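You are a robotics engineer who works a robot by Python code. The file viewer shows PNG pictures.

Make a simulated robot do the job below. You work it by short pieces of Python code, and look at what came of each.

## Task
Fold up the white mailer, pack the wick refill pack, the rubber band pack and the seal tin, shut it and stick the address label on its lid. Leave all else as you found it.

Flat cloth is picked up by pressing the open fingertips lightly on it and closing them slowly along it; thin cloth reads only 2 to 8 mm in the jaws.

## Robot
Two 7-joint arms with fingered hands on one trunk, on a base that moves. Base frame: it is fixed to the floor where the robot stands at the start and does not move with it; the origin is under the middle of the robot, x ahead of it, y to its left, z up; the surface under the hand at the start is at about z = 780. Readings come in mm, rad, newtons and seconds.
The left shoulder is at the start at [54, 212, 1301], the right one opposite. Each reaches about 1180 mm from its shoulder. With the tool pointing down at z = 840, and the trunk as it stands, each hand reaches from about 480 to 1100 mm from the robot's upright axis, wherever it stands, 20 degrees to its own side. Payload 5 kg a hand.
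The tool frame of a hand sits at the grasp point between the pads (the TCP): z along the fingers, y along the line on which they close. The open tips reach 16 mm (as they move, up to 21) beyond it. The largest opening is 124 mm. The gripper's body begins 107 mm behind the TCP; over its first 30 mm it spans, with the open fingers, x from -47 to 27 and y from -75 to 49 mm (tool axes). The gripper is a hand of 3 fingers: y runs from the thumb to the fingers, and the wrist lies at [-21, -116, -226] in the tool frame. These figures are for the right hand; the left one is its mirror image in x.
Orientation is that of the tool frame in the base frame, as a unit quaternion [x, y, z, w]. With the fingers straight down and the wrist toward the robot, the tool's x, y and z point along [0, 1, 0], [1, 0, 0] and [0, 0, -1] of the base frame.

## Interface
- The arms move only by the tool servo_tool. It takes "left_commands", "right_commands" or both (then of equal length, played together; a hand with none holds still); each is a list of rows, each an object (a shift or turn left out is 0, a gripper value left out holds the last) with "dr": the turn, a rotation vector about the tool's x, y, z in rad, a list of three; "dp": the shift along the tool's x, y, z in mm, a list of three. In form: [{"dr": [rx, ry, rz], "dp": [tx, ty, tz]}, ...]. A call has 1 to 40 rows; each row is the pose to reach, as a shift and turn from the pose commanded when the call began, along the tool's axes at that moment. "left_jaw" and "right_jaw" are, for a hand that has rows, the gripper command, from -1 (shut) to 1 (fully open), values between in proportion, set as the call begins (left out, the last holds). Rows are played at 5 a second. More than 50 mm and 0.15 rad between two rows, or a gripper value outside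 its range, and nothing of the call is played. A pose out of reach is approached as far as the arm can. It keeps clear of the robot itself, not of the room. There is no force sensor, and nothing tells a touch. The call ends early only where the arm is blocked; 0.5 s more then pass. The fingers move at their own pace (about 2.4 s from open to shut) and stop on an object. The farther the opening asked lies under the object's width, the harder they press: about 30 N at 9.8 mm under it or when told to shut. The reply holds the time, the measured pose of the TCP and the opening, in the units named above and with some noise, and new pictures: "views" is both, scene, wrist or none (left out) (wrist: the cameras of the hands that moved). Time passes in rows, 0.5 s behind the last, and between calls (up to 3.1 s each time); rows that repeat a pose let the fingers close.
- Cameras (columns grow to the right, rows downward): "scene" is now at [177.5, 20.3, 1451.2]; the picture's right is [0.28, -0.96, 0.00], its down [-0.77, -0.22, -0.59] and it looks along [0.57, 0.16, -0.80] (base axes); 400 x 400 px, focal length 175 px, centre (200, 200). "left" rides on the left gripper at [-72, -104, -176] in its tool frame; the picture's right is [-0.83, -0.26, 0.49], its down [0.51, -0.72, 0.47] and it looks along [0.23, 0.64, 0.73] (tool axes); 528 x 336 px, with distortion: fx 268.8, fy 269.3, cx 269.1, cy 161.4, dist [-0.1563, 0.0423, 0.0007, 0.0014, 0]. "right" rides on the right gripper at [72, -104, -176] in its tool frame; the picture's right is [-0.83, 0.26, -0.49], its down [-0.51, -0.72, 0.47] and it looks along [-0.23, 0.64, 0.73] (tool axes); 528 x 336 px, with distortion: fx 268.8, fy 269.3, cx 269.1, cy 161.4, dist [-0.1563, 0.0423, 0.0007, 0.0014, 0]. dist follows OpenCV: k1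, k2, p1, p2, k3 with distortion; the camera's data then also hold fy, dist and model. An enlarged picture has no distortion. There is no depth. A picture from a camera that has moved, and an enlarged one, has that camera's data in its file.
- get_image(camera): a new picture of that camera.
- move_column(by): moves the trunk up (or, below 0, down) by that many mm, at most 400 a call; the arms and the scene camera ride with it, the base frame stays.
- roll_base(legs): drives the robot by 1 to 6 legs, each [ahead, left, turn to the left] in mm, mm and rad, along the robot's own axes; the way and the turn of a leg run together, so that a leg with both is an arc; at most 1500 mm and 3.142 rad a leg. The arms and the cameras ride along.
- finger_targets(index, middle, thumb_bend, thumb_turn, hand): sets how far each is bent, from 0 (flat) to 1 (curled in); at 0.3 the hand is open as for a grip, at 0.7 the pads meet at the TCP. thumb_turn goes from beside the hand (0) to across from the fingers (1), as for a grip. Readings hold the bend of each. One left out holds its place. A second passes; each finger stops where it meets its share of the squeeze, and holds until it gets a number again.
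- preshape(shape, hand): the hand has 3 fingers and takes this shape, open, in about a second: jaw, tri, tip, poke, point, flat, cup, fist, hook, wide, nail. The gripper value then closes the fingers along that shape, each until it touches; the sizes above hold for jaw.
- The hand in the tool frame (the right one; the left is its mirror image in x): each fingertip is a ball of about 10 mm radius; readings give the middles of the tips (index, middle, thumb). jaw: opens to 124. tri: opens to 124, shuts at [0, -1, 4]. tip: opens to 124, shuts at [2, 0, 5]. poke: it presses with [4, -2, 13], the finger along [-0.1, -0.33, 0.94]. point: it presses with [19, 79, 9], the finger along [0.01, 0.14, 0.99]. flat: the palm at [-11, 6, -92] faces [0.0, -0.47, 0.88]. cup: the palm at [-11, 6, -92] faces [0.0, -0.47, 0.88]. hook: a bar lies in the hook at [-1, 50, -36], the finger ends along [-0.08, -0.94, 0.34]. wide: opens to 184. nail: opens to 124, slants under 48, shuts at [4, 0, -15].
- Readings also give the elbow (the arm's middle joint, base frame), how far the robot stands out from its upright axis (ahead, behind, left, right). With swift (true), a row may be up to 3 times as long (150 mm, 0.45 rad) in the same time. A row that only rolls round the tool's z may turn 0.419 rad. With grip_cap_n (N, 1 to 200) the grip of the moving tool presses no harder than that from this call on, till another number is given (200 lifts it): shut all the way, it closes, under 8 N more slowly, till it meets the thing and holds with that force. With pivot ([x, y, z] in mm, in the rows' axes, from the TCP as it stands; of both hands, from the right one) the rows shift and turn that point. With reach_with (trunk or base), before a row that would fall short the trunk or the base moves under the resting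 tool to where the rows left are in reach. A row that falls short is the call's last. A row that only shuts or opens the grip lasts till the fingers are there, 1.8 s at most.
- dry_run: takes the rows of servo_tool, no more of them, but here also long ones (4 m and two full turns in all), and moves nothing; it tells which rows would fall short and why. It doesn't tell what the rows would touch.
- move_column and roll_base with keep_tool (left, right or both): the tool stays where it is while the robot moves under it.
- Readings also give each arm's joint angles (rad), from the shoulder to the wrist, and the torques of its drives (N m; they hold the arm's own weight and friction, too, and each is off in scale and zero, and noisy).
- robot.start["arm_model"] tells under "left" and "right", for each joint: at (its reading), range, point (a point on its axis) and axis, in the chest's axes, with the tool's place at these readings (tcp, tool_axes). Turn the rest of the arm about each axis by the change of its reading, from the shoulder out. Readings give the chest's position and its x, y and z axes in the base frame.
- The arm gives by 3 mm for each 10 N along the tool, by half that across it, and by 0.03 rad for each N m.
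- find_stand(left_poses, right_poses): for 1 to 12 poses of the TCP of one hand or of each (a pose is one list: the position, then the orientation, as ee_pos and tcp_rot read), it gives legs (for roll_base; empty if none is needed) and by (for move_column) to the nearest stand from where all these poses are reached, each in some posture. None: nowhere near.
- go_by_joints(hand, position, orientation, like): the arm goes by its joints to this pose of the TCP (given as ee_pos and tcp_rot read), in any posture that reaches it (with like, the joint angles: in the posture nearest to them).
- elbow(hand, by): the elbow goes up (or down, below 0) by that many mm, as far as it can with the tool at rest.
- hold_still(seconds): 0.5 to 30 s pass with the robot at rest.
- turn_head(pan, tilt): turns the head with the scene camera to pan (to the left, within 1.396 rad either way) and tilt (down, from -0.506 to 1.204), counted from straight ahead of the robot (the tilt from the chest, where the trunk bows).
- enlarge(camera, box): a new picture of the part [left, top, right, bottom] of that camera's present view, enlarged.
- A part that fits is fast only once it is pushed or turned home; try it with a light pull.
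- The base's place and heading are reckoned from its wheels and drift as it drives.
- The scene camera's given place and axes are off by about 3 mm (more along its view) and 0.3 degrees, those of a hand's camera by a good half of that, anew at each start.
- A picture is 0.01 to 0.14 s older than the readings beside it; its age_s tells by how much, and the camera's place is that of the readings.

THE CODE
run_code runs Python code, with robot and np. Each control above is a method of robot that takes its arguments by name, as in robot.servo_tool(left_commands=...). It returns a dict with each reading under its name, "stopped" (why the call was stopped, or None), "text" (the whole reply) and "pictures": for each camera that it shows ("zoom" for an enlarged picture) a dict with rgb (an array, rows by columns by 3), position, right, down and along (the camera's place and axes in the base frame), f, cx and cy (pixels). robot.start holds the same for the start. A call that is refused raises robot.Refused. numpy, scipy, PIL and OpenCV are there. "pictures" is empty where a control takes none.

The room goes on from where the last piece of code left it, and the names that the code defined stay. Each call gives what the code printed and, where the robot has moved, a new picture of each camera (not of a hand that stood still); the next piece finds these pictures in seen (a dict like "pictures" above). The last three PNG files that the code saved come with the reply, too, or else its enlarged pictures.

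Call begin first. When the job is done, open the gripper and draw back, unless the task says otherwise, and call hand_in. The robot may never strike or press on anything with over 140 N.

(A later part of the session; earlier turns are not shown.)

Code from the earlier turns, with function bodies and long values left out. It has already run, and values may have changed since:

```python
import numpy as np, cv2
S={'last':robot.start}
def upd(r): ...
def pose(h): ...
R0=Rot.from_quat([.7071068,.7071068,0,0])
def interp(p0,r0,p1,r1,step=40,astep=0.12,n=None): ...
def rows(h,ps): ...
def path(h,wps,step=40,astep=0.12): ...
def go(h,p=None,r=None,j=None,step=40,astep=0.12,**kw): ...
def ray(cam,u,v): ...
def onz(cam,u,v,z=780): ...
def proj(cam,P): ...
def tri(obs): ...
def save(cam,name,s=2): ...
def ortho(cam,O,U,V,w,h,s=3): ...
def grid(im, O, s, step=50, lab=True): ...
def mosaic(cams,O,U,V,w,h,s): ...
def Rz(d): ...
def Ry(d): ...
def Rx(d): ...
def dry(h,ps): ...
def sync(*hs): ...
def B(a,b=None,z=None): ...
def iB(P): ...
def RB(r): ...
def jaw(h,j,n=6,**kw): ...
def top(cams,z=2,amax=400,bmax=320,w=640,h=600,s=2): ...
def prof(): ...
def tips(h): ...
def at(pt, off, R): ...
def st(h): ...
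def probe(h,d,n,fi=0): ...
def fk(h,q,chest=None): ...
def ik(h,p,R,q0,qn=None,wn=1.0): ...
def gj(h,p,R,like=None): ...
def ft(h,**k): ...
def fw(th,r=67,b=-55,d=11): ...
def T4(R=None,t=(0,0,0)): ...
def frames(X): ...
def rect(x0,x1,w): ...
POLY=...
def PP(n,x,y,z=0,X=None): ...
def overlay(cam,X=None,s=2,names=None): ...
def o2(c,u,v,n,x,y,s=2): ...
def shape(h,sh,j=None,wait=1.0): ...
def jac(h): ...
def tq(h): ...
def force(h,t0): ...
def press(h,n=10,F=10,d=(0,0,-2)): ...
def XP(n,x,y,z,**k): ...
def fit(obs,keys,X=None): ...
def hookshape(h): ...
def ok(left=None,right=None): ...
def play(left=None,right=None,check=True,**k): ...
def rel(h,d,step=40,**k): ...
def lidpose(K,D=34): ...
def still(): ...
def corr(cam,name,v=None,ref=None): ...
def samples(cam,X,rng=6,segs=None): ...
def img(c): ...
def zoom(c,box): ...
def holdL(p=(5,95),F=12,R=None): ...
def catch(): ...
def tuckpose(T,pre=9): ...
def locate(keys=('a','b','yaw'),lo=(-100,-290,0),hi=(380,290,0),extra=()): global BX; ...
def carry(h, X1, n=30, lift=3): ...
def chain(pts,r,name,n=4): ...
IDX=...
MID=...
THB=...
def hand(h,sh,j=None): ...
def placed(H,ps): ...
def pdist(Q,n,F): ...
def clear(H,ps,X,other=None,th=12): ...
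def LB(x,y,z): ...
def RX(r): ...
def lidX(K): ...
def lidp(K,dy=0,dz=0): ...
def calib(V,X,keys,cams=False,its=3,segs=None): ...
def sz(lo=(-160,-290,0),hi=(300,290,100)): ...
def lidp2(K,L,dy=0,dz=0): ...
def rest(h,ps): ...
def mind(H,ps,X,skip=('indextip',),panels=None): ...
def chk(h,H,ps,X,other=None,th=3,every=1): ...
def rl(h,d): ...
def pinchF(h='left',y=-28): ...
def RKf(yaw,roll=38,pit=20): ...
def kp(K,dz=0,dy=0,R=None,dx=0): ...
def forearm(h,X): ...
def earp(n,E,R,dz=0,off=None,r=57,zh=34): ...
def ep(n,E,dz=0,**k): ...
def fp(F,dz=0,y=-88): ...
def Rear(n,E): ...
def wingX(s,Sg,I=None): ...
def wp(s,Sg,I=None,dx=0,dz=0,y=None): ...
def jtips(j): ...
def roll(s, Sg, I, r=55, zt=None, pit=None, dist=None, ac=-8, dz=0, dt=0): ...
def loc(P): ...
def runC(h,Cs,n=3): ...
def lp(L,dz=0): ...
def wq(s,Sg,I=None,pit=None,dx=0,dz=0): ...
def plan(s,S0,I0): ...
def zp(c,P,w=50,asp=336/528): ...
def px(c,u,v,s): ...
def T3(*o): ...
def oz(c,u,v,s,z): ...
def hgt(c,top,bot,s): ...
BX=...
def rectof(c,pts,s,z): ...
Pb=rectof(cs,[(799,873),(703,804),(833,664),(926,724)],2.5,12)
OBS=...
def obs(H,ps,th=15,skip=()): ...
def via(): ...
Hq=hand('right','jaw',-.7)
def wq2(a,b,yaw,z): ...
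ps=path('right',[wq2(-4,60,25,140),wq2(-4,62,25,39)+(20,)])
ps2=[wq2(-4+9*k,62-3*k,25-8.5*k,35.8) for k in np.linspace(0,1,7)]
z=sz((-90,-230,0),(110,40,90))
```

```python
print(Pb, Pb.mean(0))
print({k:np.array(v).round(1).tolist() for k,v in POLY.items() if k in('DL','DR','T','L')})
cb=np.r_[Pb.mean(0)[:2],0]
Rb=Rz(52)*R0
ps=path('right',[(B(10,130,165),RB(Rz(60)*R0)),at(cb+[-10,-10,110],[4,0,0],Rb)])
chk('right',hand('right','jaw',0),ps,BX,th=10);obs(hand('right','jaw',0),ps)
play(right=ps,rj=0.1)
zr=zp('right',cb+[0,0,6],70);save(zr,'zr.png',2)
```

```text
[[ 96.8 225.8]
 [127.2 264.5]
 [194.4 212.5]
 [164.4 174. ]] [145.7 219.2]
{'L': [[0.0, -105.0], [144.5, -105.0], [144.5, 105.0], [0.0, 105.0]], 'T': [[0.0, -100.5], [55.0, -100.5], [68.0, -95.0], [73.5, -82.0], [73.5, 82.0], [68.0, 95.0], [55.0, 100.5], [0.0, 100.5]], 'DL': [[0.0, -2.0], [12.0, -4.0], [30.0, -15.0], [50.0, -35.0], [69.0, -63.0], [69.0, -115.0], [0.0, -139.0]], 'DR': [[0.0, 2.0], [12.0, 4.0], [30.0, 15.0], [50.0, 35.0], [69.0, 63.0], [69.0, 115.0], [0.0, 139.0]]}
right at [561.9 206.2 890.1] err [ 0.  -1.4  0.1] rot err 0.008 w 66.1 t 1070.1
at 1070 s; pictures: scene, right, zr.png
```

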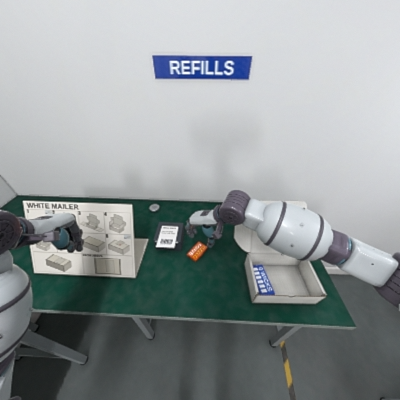

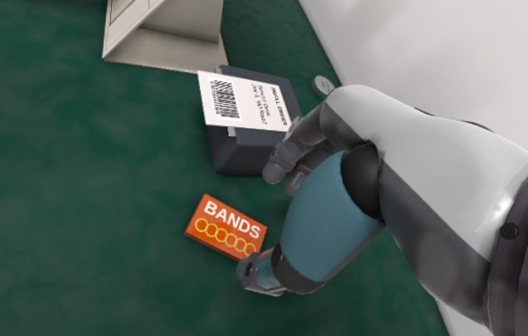

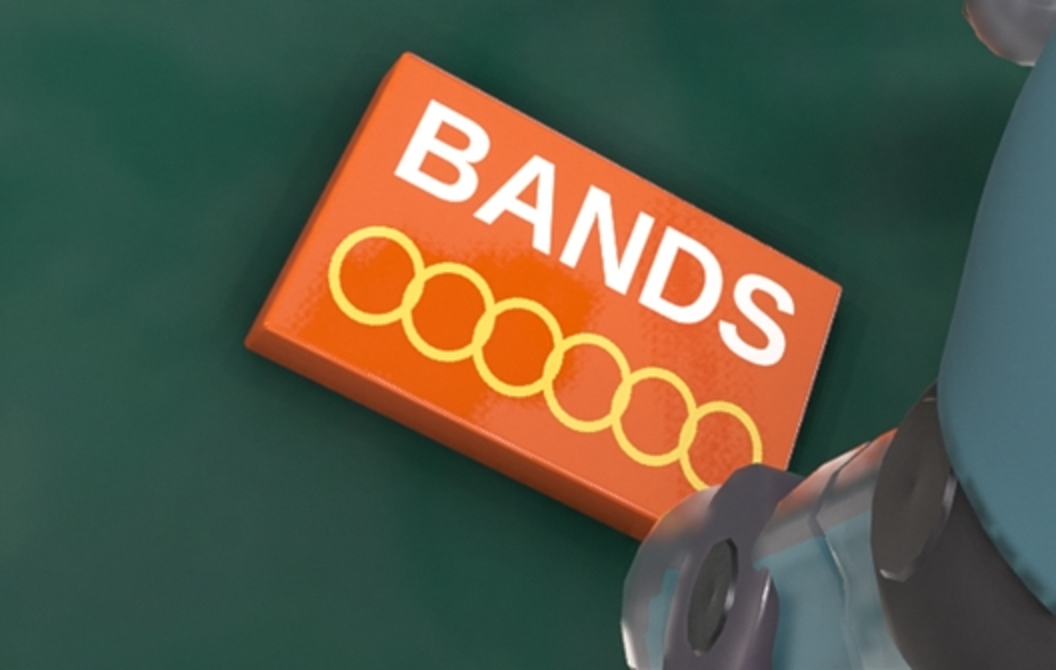

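```python
b,hb=hgt(zr,(265,326),(246,345),2);print(b,hb)
c=[oz(zr,u,v,2,hb) for u,v in [(265,326),(407,52),(842,287)]];print(np.round(c,1))
cb=(c[0]+c[2])/2;cb[2]=0;e=c[2]-c[1];print(cb,np.linalg.norm(e),np.linalg.norm(c[1]-c[0]),np.degrees(np.arctan2(e[1],e[0])))
r2=img('right')
print(OBS)
shape('right','nail',0.0);upd(robot.hold_still(seconds=2));st('right');print(S['last']['right_width'] if 'right_width' in S['last'] else [k for k in S['last']])
z=sz((60,130,0),(260,330,200));save(z,'z.png',2)
```

```text
[100. 226.   0.] 10.75
[[100.1 225.9  10.8]
 [130.4 265.1  10.8]
 [197.5 213.2  10.8]]
[148.8 219.6   0. ] 84.79741238392371 49.589269331265264 -37.754302713735676
[('disp', array([150, 286,   0]), array([270, 414,  74])), ('card', array([ 25, 458,   0]), array([230, 900, 275])), ('wall', array([ 505, -900,    0]), array([900, 900, 900]))]
right nail [0.53, 0.93, 0.45, 1.0] [[1.3, 39.5, -3.3], [-13.1, -4.1, -57.3], [1.1, -40.0, -5.2]]
right bend [0.53, 0.93, 0.45, 1.0] tips(tool) [[1.3, 39.5, -3.3], [-13.1, -4.1, -57.3], [1.1, -40.0, -5.2]] 
  tips(work) [[161.6, 236.9, 113.0], [146.2, 193.7, 167.1], [112.9, 174.0, 115.1]] q [1.244, 0.7, -1.162, 1.97, 0.935, -1.072, 0.241]
['stopped', 'text', 't', 'left_ee_pos', 'left_tcp_rot', 'left_gripper_width', 'left_shape', 'left_bend', 'left_fingertips', 'left_joint angles', 'left_joint torques', 'left_elbow', 'right_ee_pos', 'right_tcp_rot', 'right_gripper_width', 'right_shape', 'right_bend', 'right_fingertips', 'right_joint angles', 'right_joint torques', 'right_elbow', 'trunk travel left (down, up)', 'robot x, y, heading', 'stands out', 'chest position', 'chest axes', 'head pan, tilt', 'pictures']
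at 1079 s; pictures: scene, right, z.png
```

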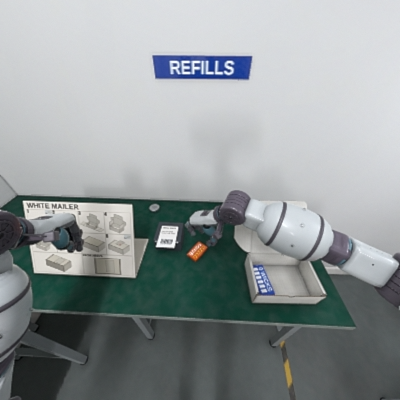

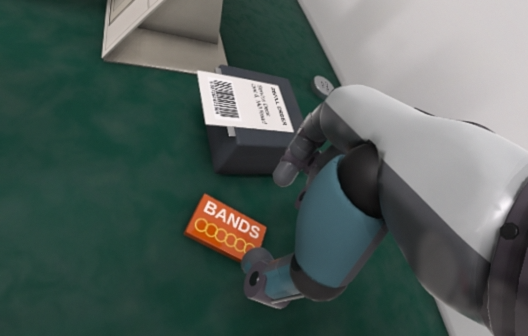

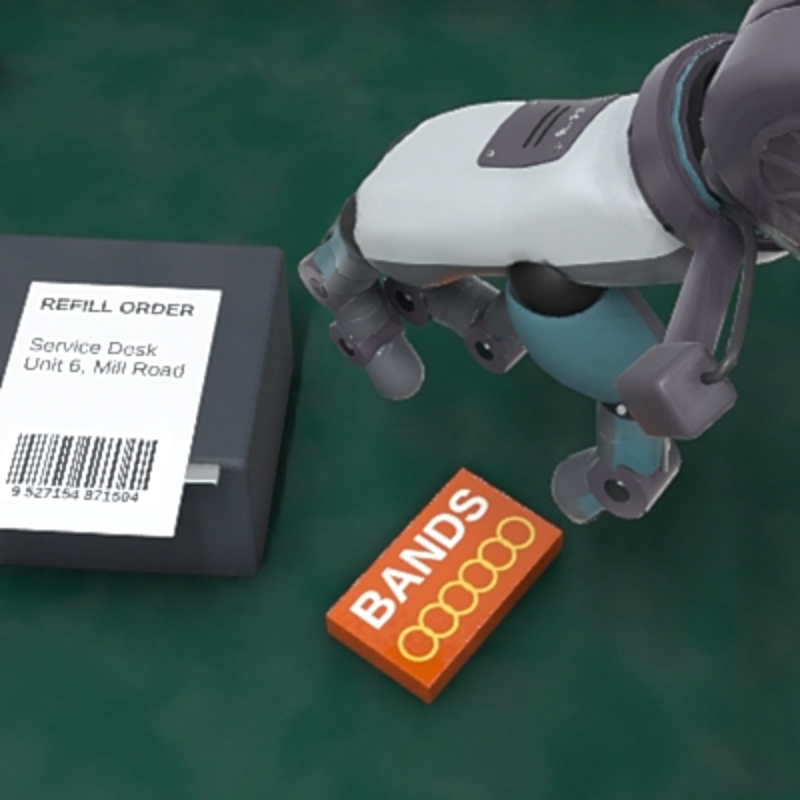

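```python
for j in (-.06,-.12,-.18,-.24,-.3):
    jaw('right',j,5);print(j,S['last']['right_gripper_width'],S['last']['right_fingertips'])
jaw('right',-.2,5)
z=zp('scene',iB(pose('right')[0]),35);save(z,'z.png',2)
zr=zp('right',iB(pose('right')[0])+[0,0,10],60);save(zr,'zr.png',2)
```

```text
-0.06 58.7 [[0.4, 38.8, -5.7], [-13.1, -4.1, -57.3], [0.2, -40.2, -8.8]]
-0.12 54.6 [[2.5, 36.3, -8.5], [-13.5, -4.7, -57.0], [2.0, -37.8, -11.1]]
-0.18 50.7 [[2.8, 34.4, -11.9], [-13.2, -4.2, -57.0], [3.0, -36.5, -14.3]]
-0.24 47.0 [[3.2, 34.3, -15.1], [-12.8, -4.8, -56.4], [4.1, -33.8, -16.9]]
-0.3 44.3 [[2.3, 31.6, -14.5], [-12.8, -4.8, -56.4], [3.3, -32.8, -16.8]]
at 1089 s; pictures: scene, right, z.png, zr.png
```

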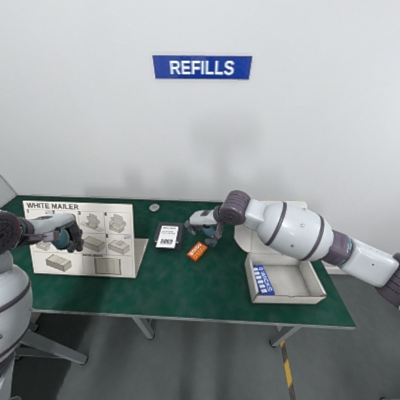

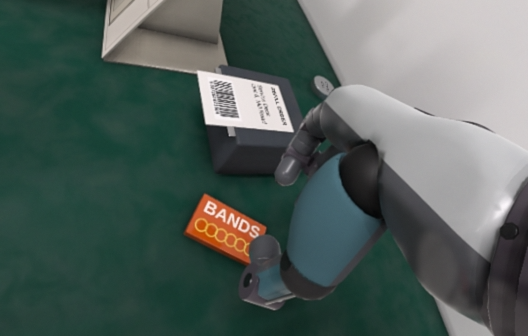

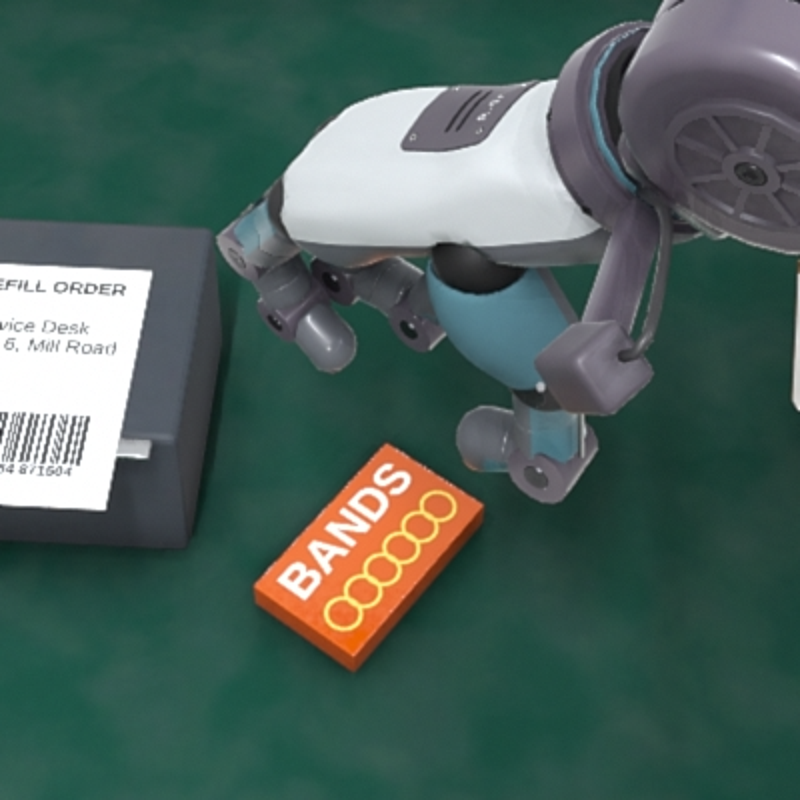

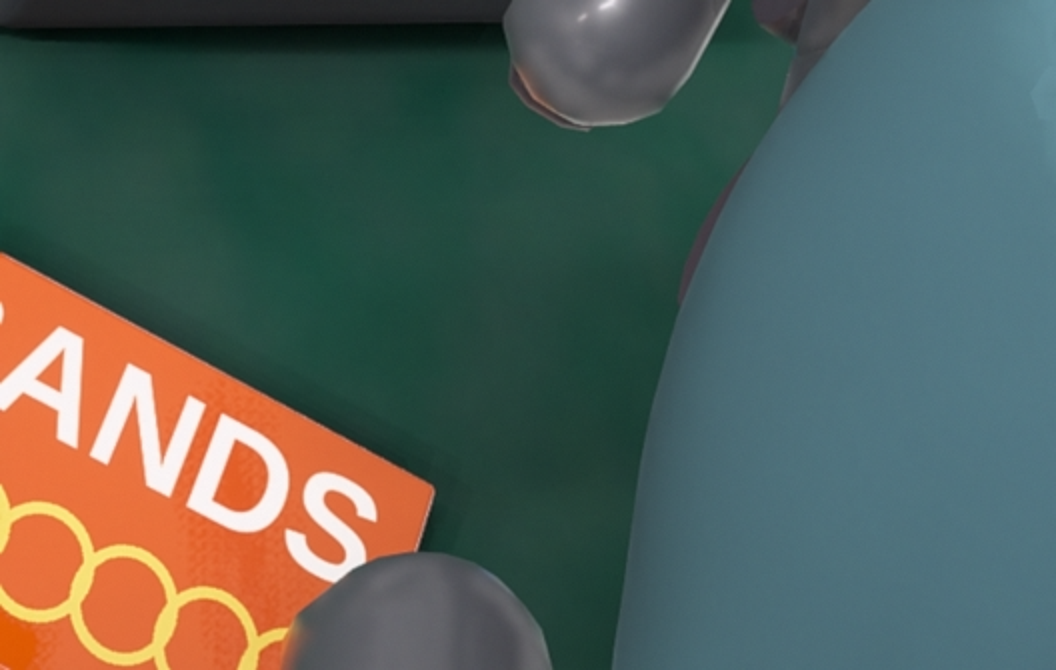

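```python
shape('right','jaw',0.05);upd(robot.hold_still(seconds=2.5));st('right')
Rb=Rz(52.2)*Ry(-1.2)*R0
Hb=hand('right','jaw',.05)
ps=path('right',[at(cb+[0,0,90],[-2,0,0],Rb),at(cb+[0,0,20],[-2,0,0],Rb)+(15,)])
obs(Hb,ps);chk('right',Hb,ps,BX)
play(right=ps);still();st('right')
z=zp('scene',cb+[0,0,20],35);save(z,'z.png',2)
```

```text
right jaw [0.49, 0.49, 0.49, 1.0] [[8.6, 42.8, 5.3], [-15.9, 42.5, 5.6], [-0.4, -43.2, 4.1]]
right bend [0.49, 0.49, 0.49, 1.0] tips(tool) [[8.6, 42.8, 5.3], [-15.9, 42.5, 5.6], [-0.4, -43.2, 4.1]] 
  tips(work) [[157.9, 244.0, 104.4], [177.0, 228.7, 104.1], [112.1, 170.6, 105.8]] q [1.244, 0.7, -1.162, 1.97, 0.935, -1.072, 0.241]
OBS {'disp': (10, 5, 'middle')}
right at [570.3 221.  798.9] err [ 2.4 -1.8 -1.1] rot err 0.003 w 65.2 t 1098.6
right bend [0.49, 0.49, 0.49, 1.0] tips(tool) [[8.6, 42.8, 5.3], [-15.9, 42.5, 5.6], [-0.4, -43.2, 4.1]] 
  tips(work) [[168.7, 257.8, 14.1], [187.9, 242.5, 13.9], [123.0, 184.4, 13.5]] q [1.152, 0.651, -1.211, 1.847, 0.834, -0.925, 0.201]
at 1099 s; pictures: scene, right, z.png
```

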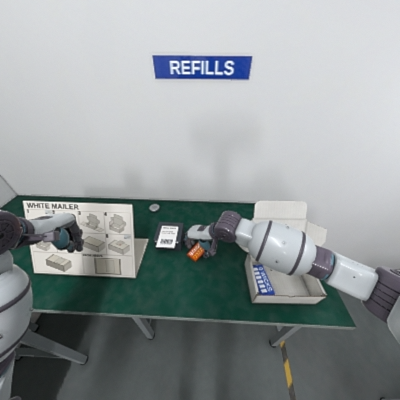

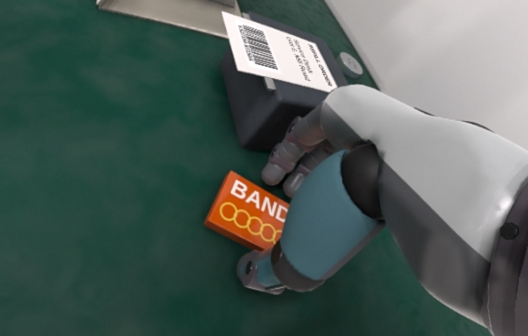

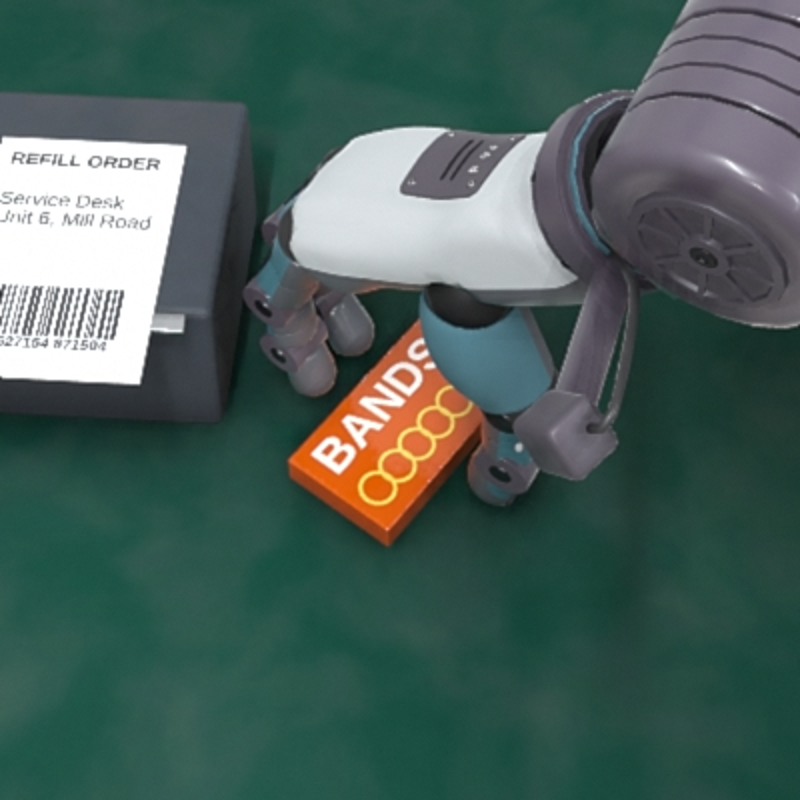

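```python
press('right',5,3.5,(0,0,-1.2))
jaw('right',-1,10,grip_cap_n=8);st('right');print(S['last']['right_gripper_width'])
rel('right',[0,0,16],step=4);st('right')
z=zp('scene',cb+[0,0,20],35);save(z,'z.png',2)
```

```text
cmd [147.2 220.8  18.8] err [ 0.6 -1.5  0.2] tipz [14.6 14.4 14. ] F [-1.2 -1.3  1.3]
cmd [147.2 220.8  17.6] err [ 0.5 -1.9  0.6] tipz [13.8 13.6 13.2] F [-1.3 -1.1  1.1]
cmd [147.2 220.8  16.4] err [ 0.7 -1.8  1.5] tipz [13.6 13.4 12.8] F [-0.1  0.5 -1.6]
cmd [147.2 220.8  15.2] err [ 0.6 -1.6  2.5] tipz [13.1 12.9 13.4] F [-0.3  0.2 -4.1]
right bend [0.59, 0.59, 0.55, 1.0] tips(tool) [[8.8, 26.4, 5.0], [-16.1, 26.9, 5.3], [0.0, -38.3, 3.9]] 
  tips(work) [[156.8, 245.2, 13.3], [176.8, 230.4, 13.1], [124.1, 188.7, 13.1]] q [1.15, 0.649, -1.213, 1.84, 0.834, -0.927, 0.199]
40.1
right at [569.6 220.1 811.5] err [ 1.7 -2.7  0.3] rot err 0.005 w 40.3 t 1107.8
right bend [0.59, 0.59, 0.55, 1.0] tips(tool) [[8.8, 26.4, 5.0], [-16.1, 26.9, 5.3], [1.0, -37.9, 3.8]] 
  tips(work) [[157.8, 244.2, 27.0], [177.8, 229.3, 26.9], [124.5, 188.6, 26.9]] q [1.162, 0.654, -1.203, 1.859, 0.843, -0.944, 0.204]
at 1108 s; pictures: scene, right, z.png
```

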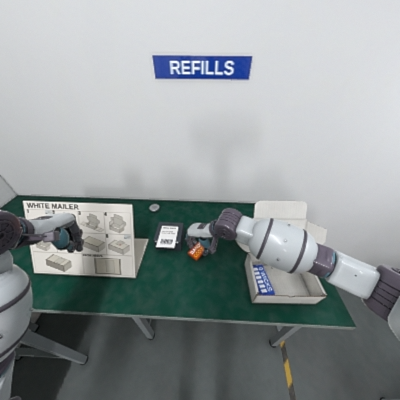

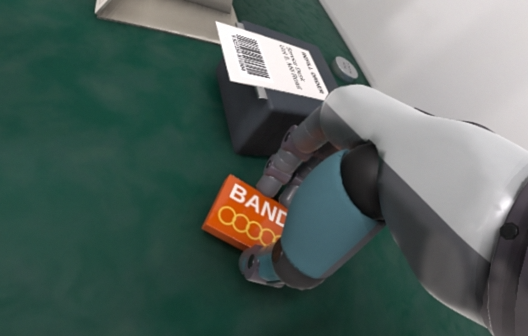

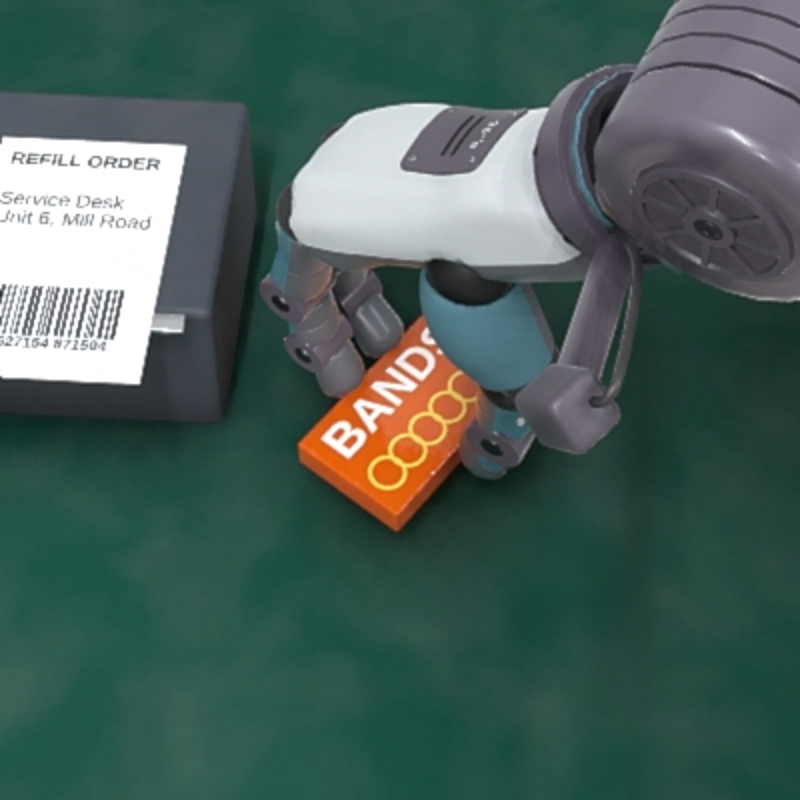

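```python
a0=zp('right',cb+[0,0,25],70);upd(robot.hold_still(seconds=4));a1=zp('right',cb+[0,0,25],70)
st('right');print(np.abs(a0['rgb'].astype(float)-a1['rgb']).mean())
save(np.hstack([a0['rgb'],a1['rgb']]),'zr.png',1.5)
Rb2=RX(Rz(88)*Ry(-1.2)*R0);ob=[-2,-5.7,0]
tb=LB(12,-22,0)
Hb=hand('right','jaw',-.2)
ps=path('right',[at(cb+[-5,-5,120],ob,Rb)+(20,),at(np.array([20,120,150.]),ob,Rz(68)*R0)+(25,),at(tb+[0,0,140],ob,Rb2)+(25,)],astep=.08)
chk('right',Hb,ps,BX,th=15);obs(Hb,ps);print(len(ps),ok(right=ps))
```

```text
right bend [0.59, 0.59, 0.53, 1.0] tips(tool) [[8.8, 25.5, 5.7], [-15.6, 26.8, 5.1], [-0.2, -39.2, 3.7]] 
  tips(work) [[157.1, 243.7, 26.0], [177.2, 229.7, 26.8], [124.5, 187.1, 26.6]] q [1.161, 0.654, -1.203, 1.859, 0.845, -0.942, 0.204]
6.218865897783808
22 True
at 1115 s; pictures: scene, zr.png
```

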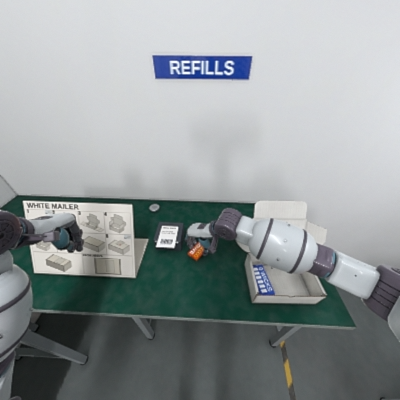

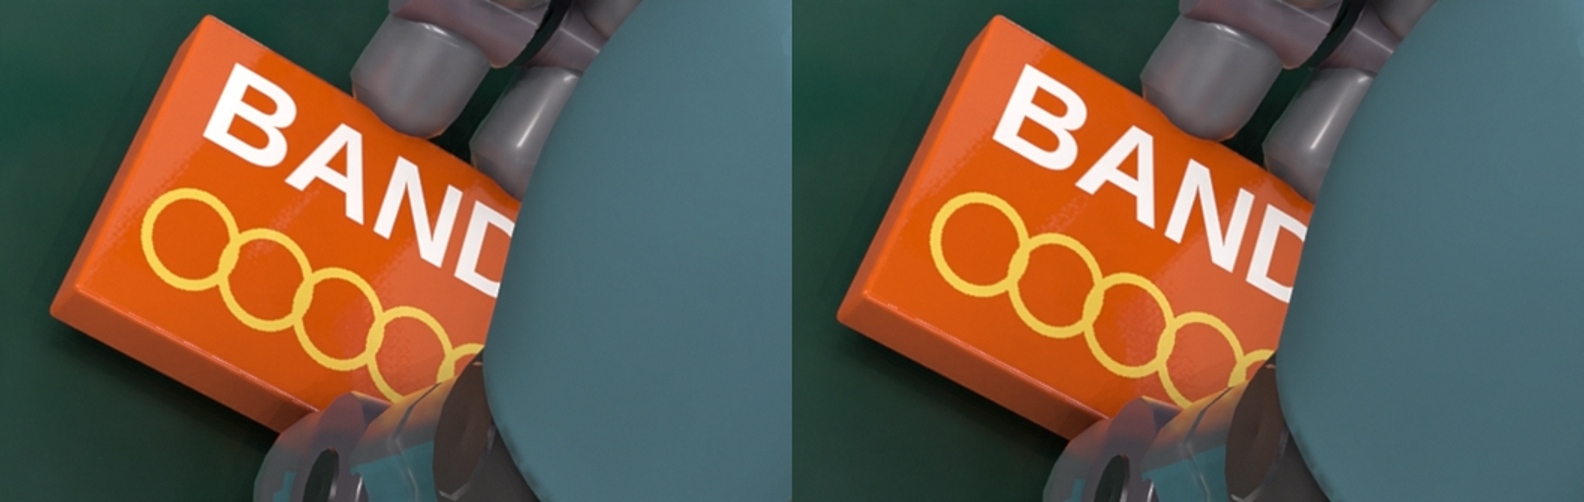

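```python
upd(robot.hold_still(seconds=8));a2=zp('right',cb+[0,0,25],70)
st('right')
save(np.hstack([a1['rgb'],a2['rgb']]),'zr.png',1.5)
```

```text
right bend [0.59, 0.59, 0.54, 1.0] tips(tool) [[8.3, 26.2, 4.7], [-15.9, 27.1, 4.6], [-1.0, -38.6, 4.4]] 
  tips(work) [[157.9, 243.9, 27.0], [177.6, 229.8, 27.2], [125.5, 187.1, 26.0]] q [1.161, 0.654, -1.203, 1.859, 0.845, -0.944, 0.204]
at 1125 s; pictures: scene, zr.png
```

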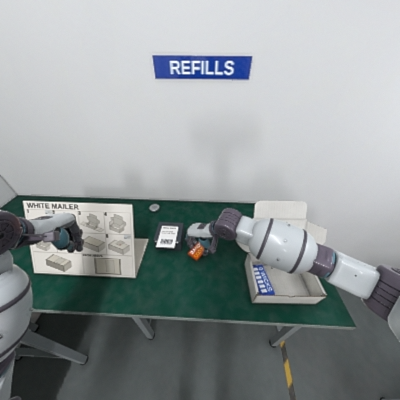

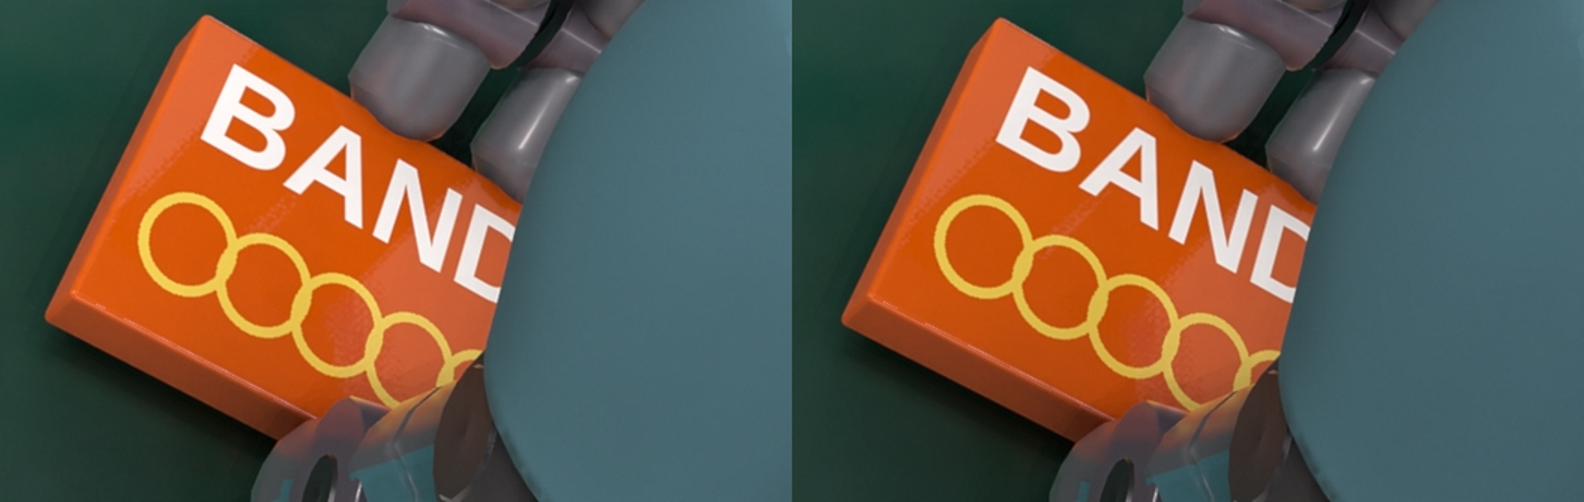

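```python
tb=LB(14,-25,0)
ps=path('right',[at(cb+[-5,-5,120],ob,Rb)+(20,),at(np.array([20,120,150.]),ob,Rz(68)*R0)+(25,),at(tb+[0,0,140],ob,Rb2)+(25,)],astep=.08)
play(right=ps);st('right')
ps=path('right',[at(tb+[0,0,45],ob,Rb2)+(20,),at(tb+[0,0,23],ob,Rb2)+(7,)])
chk('right',hand('right','jaw',-.05),ps,BX,th=5)
if S['last']['right_gripper_width']>35:
    play(right=ps);still();press('right',3,3,(0,0,-1.4));st('right')
z=sz((-90,-230,0),(110,40,90));save(z,'z.png',2)
```

```text
right at [ 496.2 -132.   918.3] err [-0.1  0.1 -1.8] rot err 0.004 w 0.0 t 1131.5
right bend [0.71, 0.71, 0.71, 1.0] tips(tool) [[8.4, 4.5, 5.3], [-16.1, 3.3, 4.4], [-0.2, -7.4, 2.9]] 
  tips(work) [[11.0, -112.7, 133.1], [35.4, -115.2, 133.9], [19.0, -125.1, 135.2]] q [1.126, 1.36, -1.047, 1.991, 1.934, -1.038, -1.138]
at 1132 s; pictures: scene, right, z.png
```

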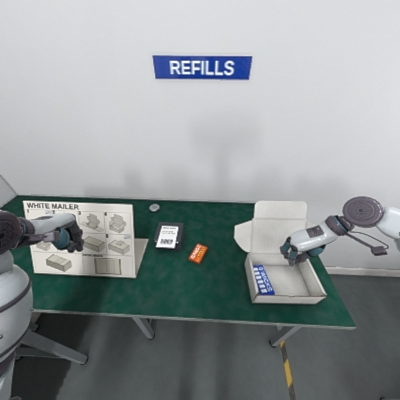

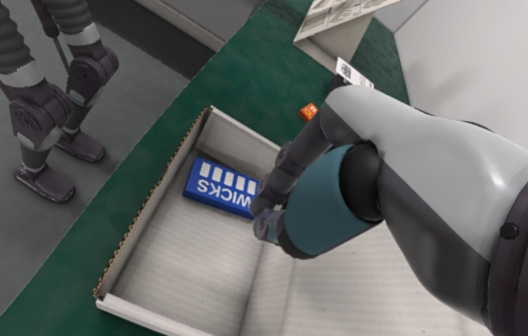

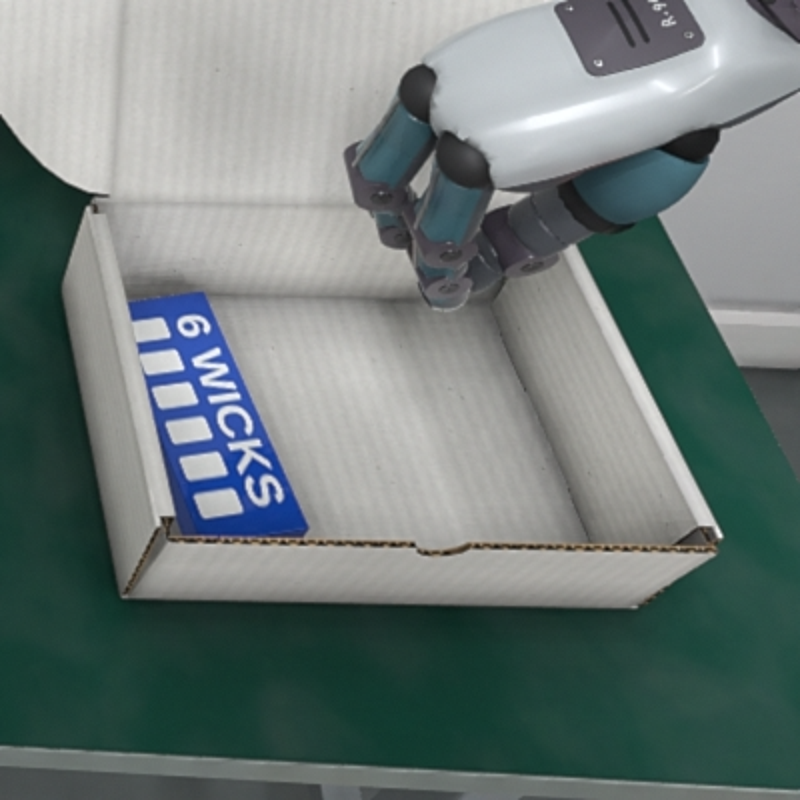

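```python
Hb=hand('right','jaw',0)
ps=path('right',[at(np.array([20,120,150.]),[0,0,0],Rz(68)*R0),at(cb+[-15,-15,110],[4,0,0],Rz(45)*R0)])
chk('right',Hb,ps,BX,th=10);obs(Hb,ps)
play(right=ps,rj=0)
shape('right','nail',0.0);upd(robot.hold_still(seconds=2));st('right')
zr=zp('right',cb+[0,0,6],70);save(zr,'zr.png',2)
z=zp('scene',cb+[0,0,20],35);save(z,'z.png',2)
```

```text
right at [560.  200.  890.3] err [-0.5 -2.3  0.3] rot err 0.004 w 61.1 t 1136.2
right nail [0.53, 0.93, 0.45, 1.0] [[1.0, 40.8, -3.5], [-12.8, -3.7, -57.1], [1.3, -41.6, -5.1]]
right bend [0.53, 0.93, 0.45, 1.0] tips(tool) [[1.0, 40.8, -3.5], [-12.8, -3.7, -57.1], [1.3, -41.6, -5.1]] 
  tips(work) [[164.4, 229.8, 113.6], [142.6, 188.5, 167.1], [106.0, 171.7, 115.0]] q [1.218, 0.703, -1.152, 2.005, 0.827, -1.108, 0.398]
at 1142 s; pictures: scene, right, zr.png, z.png
```

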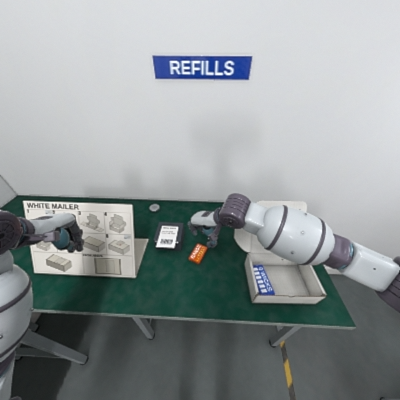

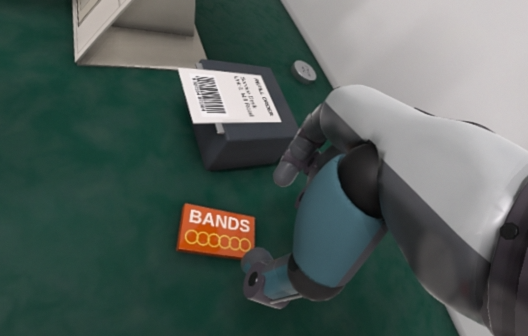

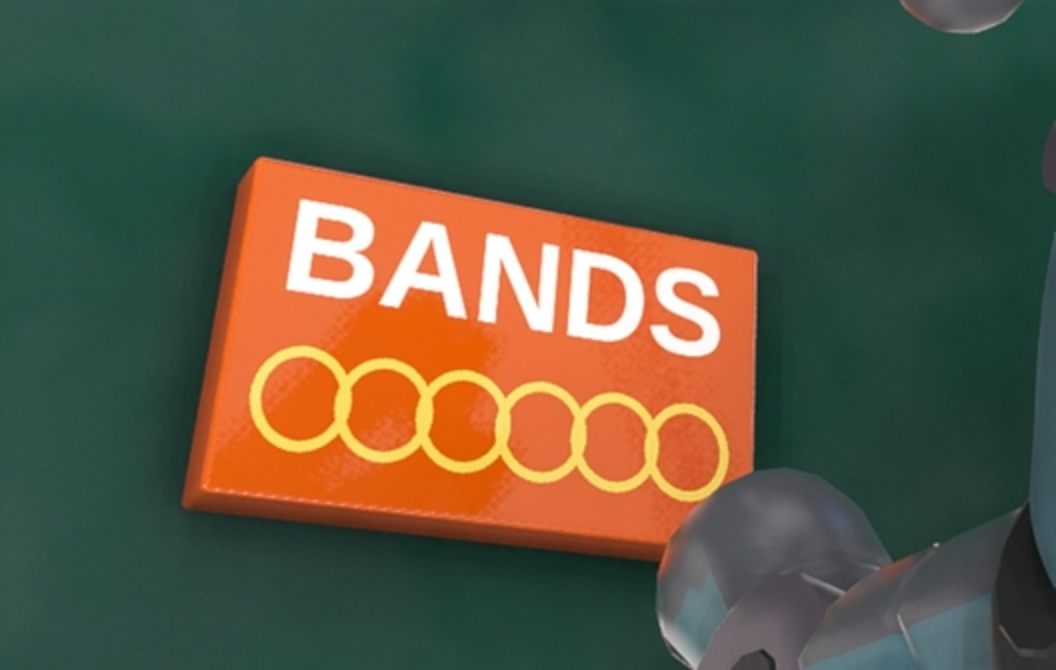

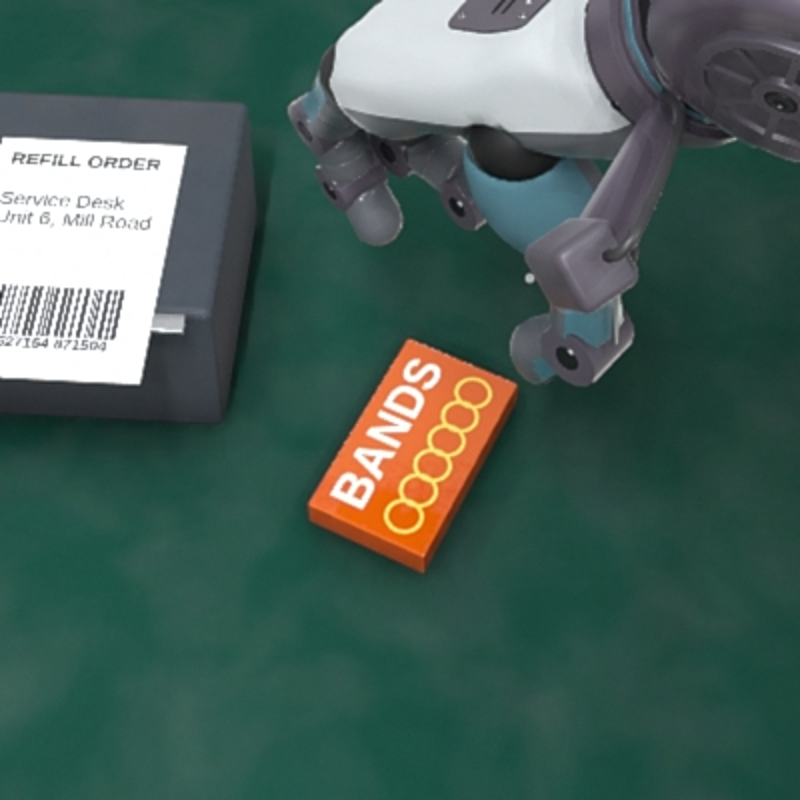

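```python
print(hgt(zr,(203,488),(182,508),2), hgt(z,(424,556),(424,574),2))
for a_,b_ in [((203,488),(424,556)),((260,157),(307,503)),((758,251),(410,338))]:
    print(T3(px(zr,*a_,2),px(z,*b_,2)))
hb=11.5
c=[oz(zr,u,v,2,hb) for u,v in [(203,488),(260,157),(758,251)]];print(np.round(c,1))
cb=(c[0]+c[2])/2;cb[2]=0;e=c[2]-c[1];yb=np.degrees(np.arctan2(e[1],e[0]))+90;print(cb,np.linalg.norm(e),np.linalg.norm(c[1]-c[0]),yb)
rectof(z,[(424,556),(518,383),(410,338),(307,503)],2,hb)
def handN(h,sh='nail'):
    I=np.array(IDX['nail'],float);T=np.array(THB['nail'],float);M=np.array(MID['curl'],float)
    I[2:,1]+=[3,4];T[2:,1]-=[2,4]
    P=chain([(-21,-116,-226),(-18,-100,-205)],50,'wrist',2)+chain([(-12,-72,-170),(-12,-62,-160)],33,'ring',2)+chain([(0,-45,-140),(8,30,-108)],20,'palm')+chain([(-18,-45,-140),(-17,30,-108)],20,'palm')+[(np.array([72,-108,-185.]),24,'cam')]+chain([(15,-75,-165),(72,-108,-185)],10,'cam')
    P+=chain(T[:2],19,'thumbbase')+chain(T[1:3],12,'thumb')+chain(T[2:],10.5,'thumbtip')+chain(I[:3],12,'index')+chain(I[2:],10.5,'indextip')+chain(M[:3],12,'middle')+chain(M[2:],10.5,'middletip')
    m=np.array([-1,1,1]) if h=='left' else 1
    return np.array([p[0]*m for p in P]),np.array([p[1] for p in P]),np.array([p[2] for p in P])
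HN=handN('right')
Rb=Rz(yb)*Ry(-1.6)*R0
obs(HN,[at(cb+[0,0,0],[2.5,0,0],Rb)],th=25)
```

```text
(array([ 88.8, 212.6,   0. ]), np.float64(12.5)) (array([ 86.5, 212. ,   0. ]), np.float64(12.75))
([89.8, 212.6, 7.7], [0.7, 0.7])
([111.9, 257.2, 8.0], [0.5, 0.5])
([185.0, 218.0, 12.5], [1.1, 1.1])
[[ 89.  212.7  11.5]
 [111.  256.6  11.5]
 [186.8 218.7  11.5]]
[137.9 215.7   0. ] 84.74455488999803 49.06976163726888 63.428369704416866
[136.  215.1] 84.6 49.3 -27.1 63.6
OBS {'disp': (-5, 0, 'index')}
at 1142 s; pictures: none, as the robot has not moved
```

```python
shape('right','jaw',0.02);upd(robot.hold_still(seconds=3));st('right')
Rb=Rz(yb)*Ry(-1.2)*R0;Hb=hand('right','jaw',.02)
cb[:2]=[137,215.5]
ps=path('right',[at(cb+[0,0,90],[-2,0,0],Rb),at(cb+[0,0,18.5],[-2,0,0],Rb)+(15,)])
obs(Hb,ps);chk('right',Hb,ps,BX)
play(right=ps);jaw('right',-1,7,grip_cap_n=5);st('right')
cb2=np.array([115,178,0.])
ps=path('right',[at(cb2+[0,0,18.7],[-2,0,0],Rb)+(6,)]);chk('right',Hb,ps,BX,th=15)
play(right=ps);jaw('right',.05,5);rel('right',[-8,-12,90],step=20) if False else None
rel('right',[0,0,30],step=15);rel('right',[-12,-12,60],step=30)
shape('right','nail',0.0);upd(robot.hold_still(seconds=3));st('right')
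zr=zp('right',cb2+[0,0,6],70);save(zr,'zr.png',2)
z=zp('scene',cb2+[0,0,20],35);save(z,'z.png',2)
```

```text
right jaw [0.5, 0.49, 0.49, 1.0] [[7.8, 40.7, 5.2], [-16.1, 42.0, 5.2], [-0.6, -42.5, 4.7]]
right bend [0.5, 0.49, 0.49, 1.0] tips(tool) [[7.8, 40.7, 5.2], [-16.1, 42.0, 5.2], [-0.6, -42.5, 4.7]] 
  tips(work) [[159.5, 234.5, 105.0], [177.3, 218.6, 105.0], [106.7, 169.7, 105.3]] q [1.218, 0.703, -1.152, 2.005, 0.827, -1.108, 0.398]
OBS {'disp': (5, 7, 'middle')}
right at [558.4 214.9 798.4] err [ 1.7 -1.6 -0.1] rot err 0.004 w 63.4 t 1153.3
right bend [0.57, 0.56, 0.55, 1.0] tips(tool) [[7.7, 30.9, 4.9], [-15.5, 31.3, 4.7], [0.5, -34.8, 3.1]] 
  tips(work) [[143.7, 245.7, 14.6], [164.6, 235.6, 14.9], [120.5, 183.8, 15.1]] q [1.19, 0.674, -1.246, 1.827, 1.026, -0.883, -0.059]
right 0 middletip/table:4 thumbtip/table:4 indextip/table:4
right 1 middletip/table:4 thumbtip/table:4 indextip/table:4
right 2 middletip/table:4 thumbtip/table:4 indextip/table:4
right 3 middletip/table:4 thumbtip/table:4 indextip/table:4
right 4 middletip/table:4 thumbtip/table:4 indextip/table:4
right 5 thumbtip/table:4 middletip/table:5 indextip/table:5
right 6 thumbtip/table:4 middletip/table:5 indextip/table:5
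right 7 thumbtip/table:4 middletip/table:5 indextip/table:5
right at [541.8 175.  798.4] err [ 0.7 -1.  -0.3] rot err 0.005 w 45.2 t 1157.9
right at [542.6 175.2 828.2] err [ 1.5 -0.8 -0.5] rot err 0.005 w 62.7 t 1161.2
right at [531.8 162.4 887.5] err [ 0.6  0.2 -1.2] rot err 0.005 w 62.7 t 1162.5
right nail [0.53, 0.93, 0.46, 1.0] [[1.1, 40.7, -3.3], [-13.4, -3.8, -57.6], [1.2, -41.4, -3.6]]
right bend [0.53, 0.93, 0.46, 1.0] tips(tool) [[1.1, 40.7, -3.3], [-13.4, -3.8, -57.6], [1.2, -41.4, -3.6]] 
  tips(work) [[119.3, 203.7, 111.7], [111.5, 156.4, 165.0], [82.2, 130.4, 110.2]] q [1.243, 0.827, -1.187, 2.033, 1.114, -0.97, -0.01]
at 1170 s; pictures: scene, right, zr.png, z.png
```

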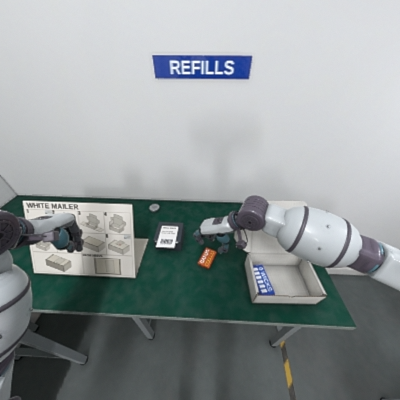

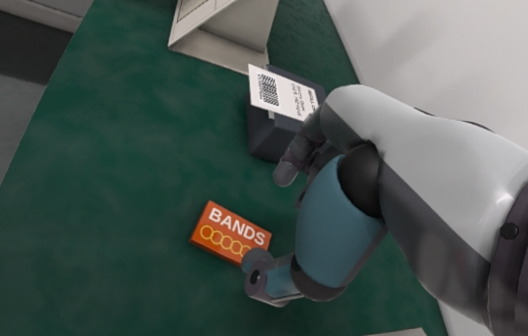

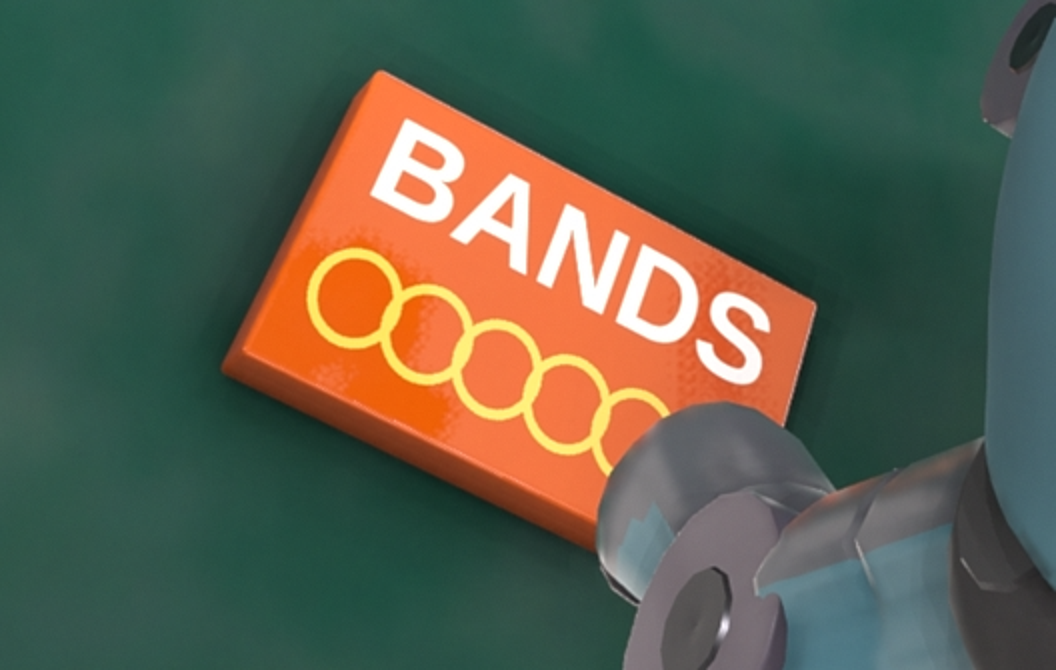

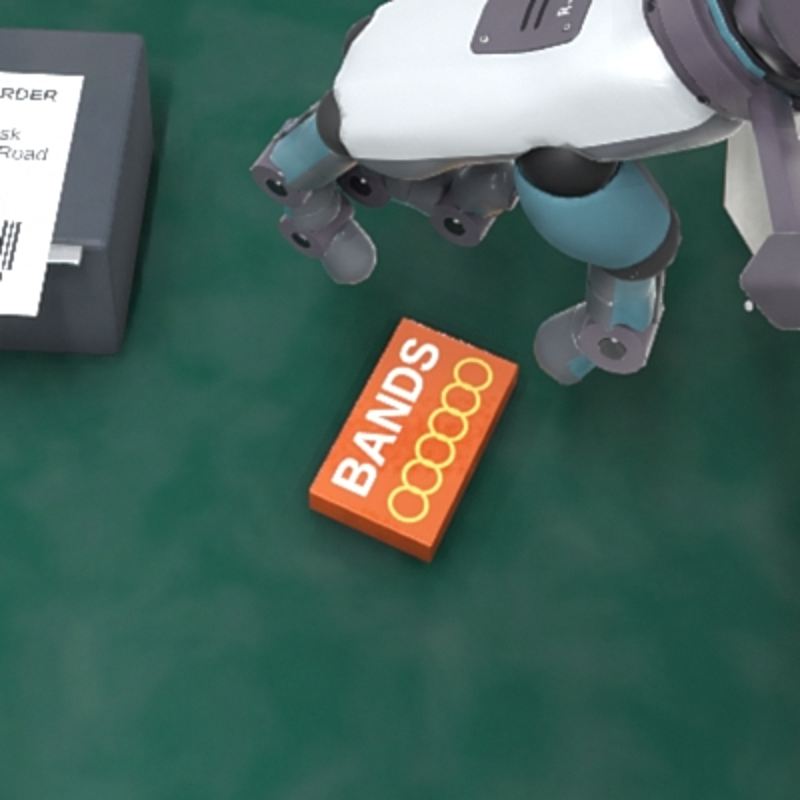

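```python
c=[oz(zr,u,v,2,hb) for u,v in [(244,350),(380,70),(817,304)]];print(np.round(c,1))
cb=(c[0]+c[2])/2;cb[2]=0;e=c[2]-c[1];yb=np.degrees(np.arctan2(e[1],e[0]))+90;print(cb,np.linalg.norm(e),np.linalg.norm(c[1]-c[0]),yb)
P_=rectof(z,[(431,546),(518,364),(404,318),(309,492)],2,hb)
cb[:2]=(cb[:2]+P_.mean(0))/2
Rb=Rz(yb)*Ry(-1.5)*R0;on=[2.5,-.5,0]
ps=path('right',[at(cb+[0,0,80],on,Rb),at(cb+[0,0,14],on,Rb)+(12,)])
obs(HN,ps);chk('right',HN,ps[-3:],BX,th=20)
play(right=ps);still();press('right',6,2.5,(0,0,-1.3));st('right')
zr=zp('right',cb+[0,0,6],70);save(zr,'zr.png',2)
z=zp('scene',cb+[0,0,20],35);save(z,'z.png',2)
```

```text
[[ 65.6 172.7  11.5]
 [ 87.4 216.7  11.5]
 [162.7 179.   11.5]]
[114.1 175.9   0. ] 84.22176166969746 49.11996530630287 63.43521668293006
[112.5 175.4] 84.5 49.2 -26.5 64.3
right 2 indextip/table:18 thumbtip/table:19
right at [543.8 170.5 792.9] err [-0.4 -2.  -1.1] rot err 0.007 w 62.6 t 1174.1
cmd [115.8 175.   12.7] err [-0.6 -2.2  0.4] tipz [17.2 70.6 15.8] F [ 0.8  0.8 -0.2]
cmd [115.8 175.   11.4] err [ 0.  -1.9  0.5] tipz [16.1 69.4 14.6] F [-0.2 -0.  -0.2]
cmd [115.8 175.   10.1] err [ 0.1 -1.  -0. ] tipz [14.2 67.6 12.8] F [0.5 0.9 0.2]
cmd [115.8 175.    8.8] err [ 0.2 -0.9  1.1] tipz [14.  67.4 12.6] F [ 1.2  1.5 -4.6]
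right bend [0.53, 0.93, 0.46, 1.0] tips(tool) [[1.1, 40.7, -3.3], [-13.4, -3.8, -57.6], [1.2, -41.4, -3.6]] 
  tips(work) [[133.3, 210.8, 14.0], [125.5, 163.6, 67.4], [96.2, 137.6, 12.6]] q [1.161, 0.764, -1.244, 1.878, 1.049, -0.846, -0.093]
at 1177 s; pictures: scene, right, zr.png, z.png
```

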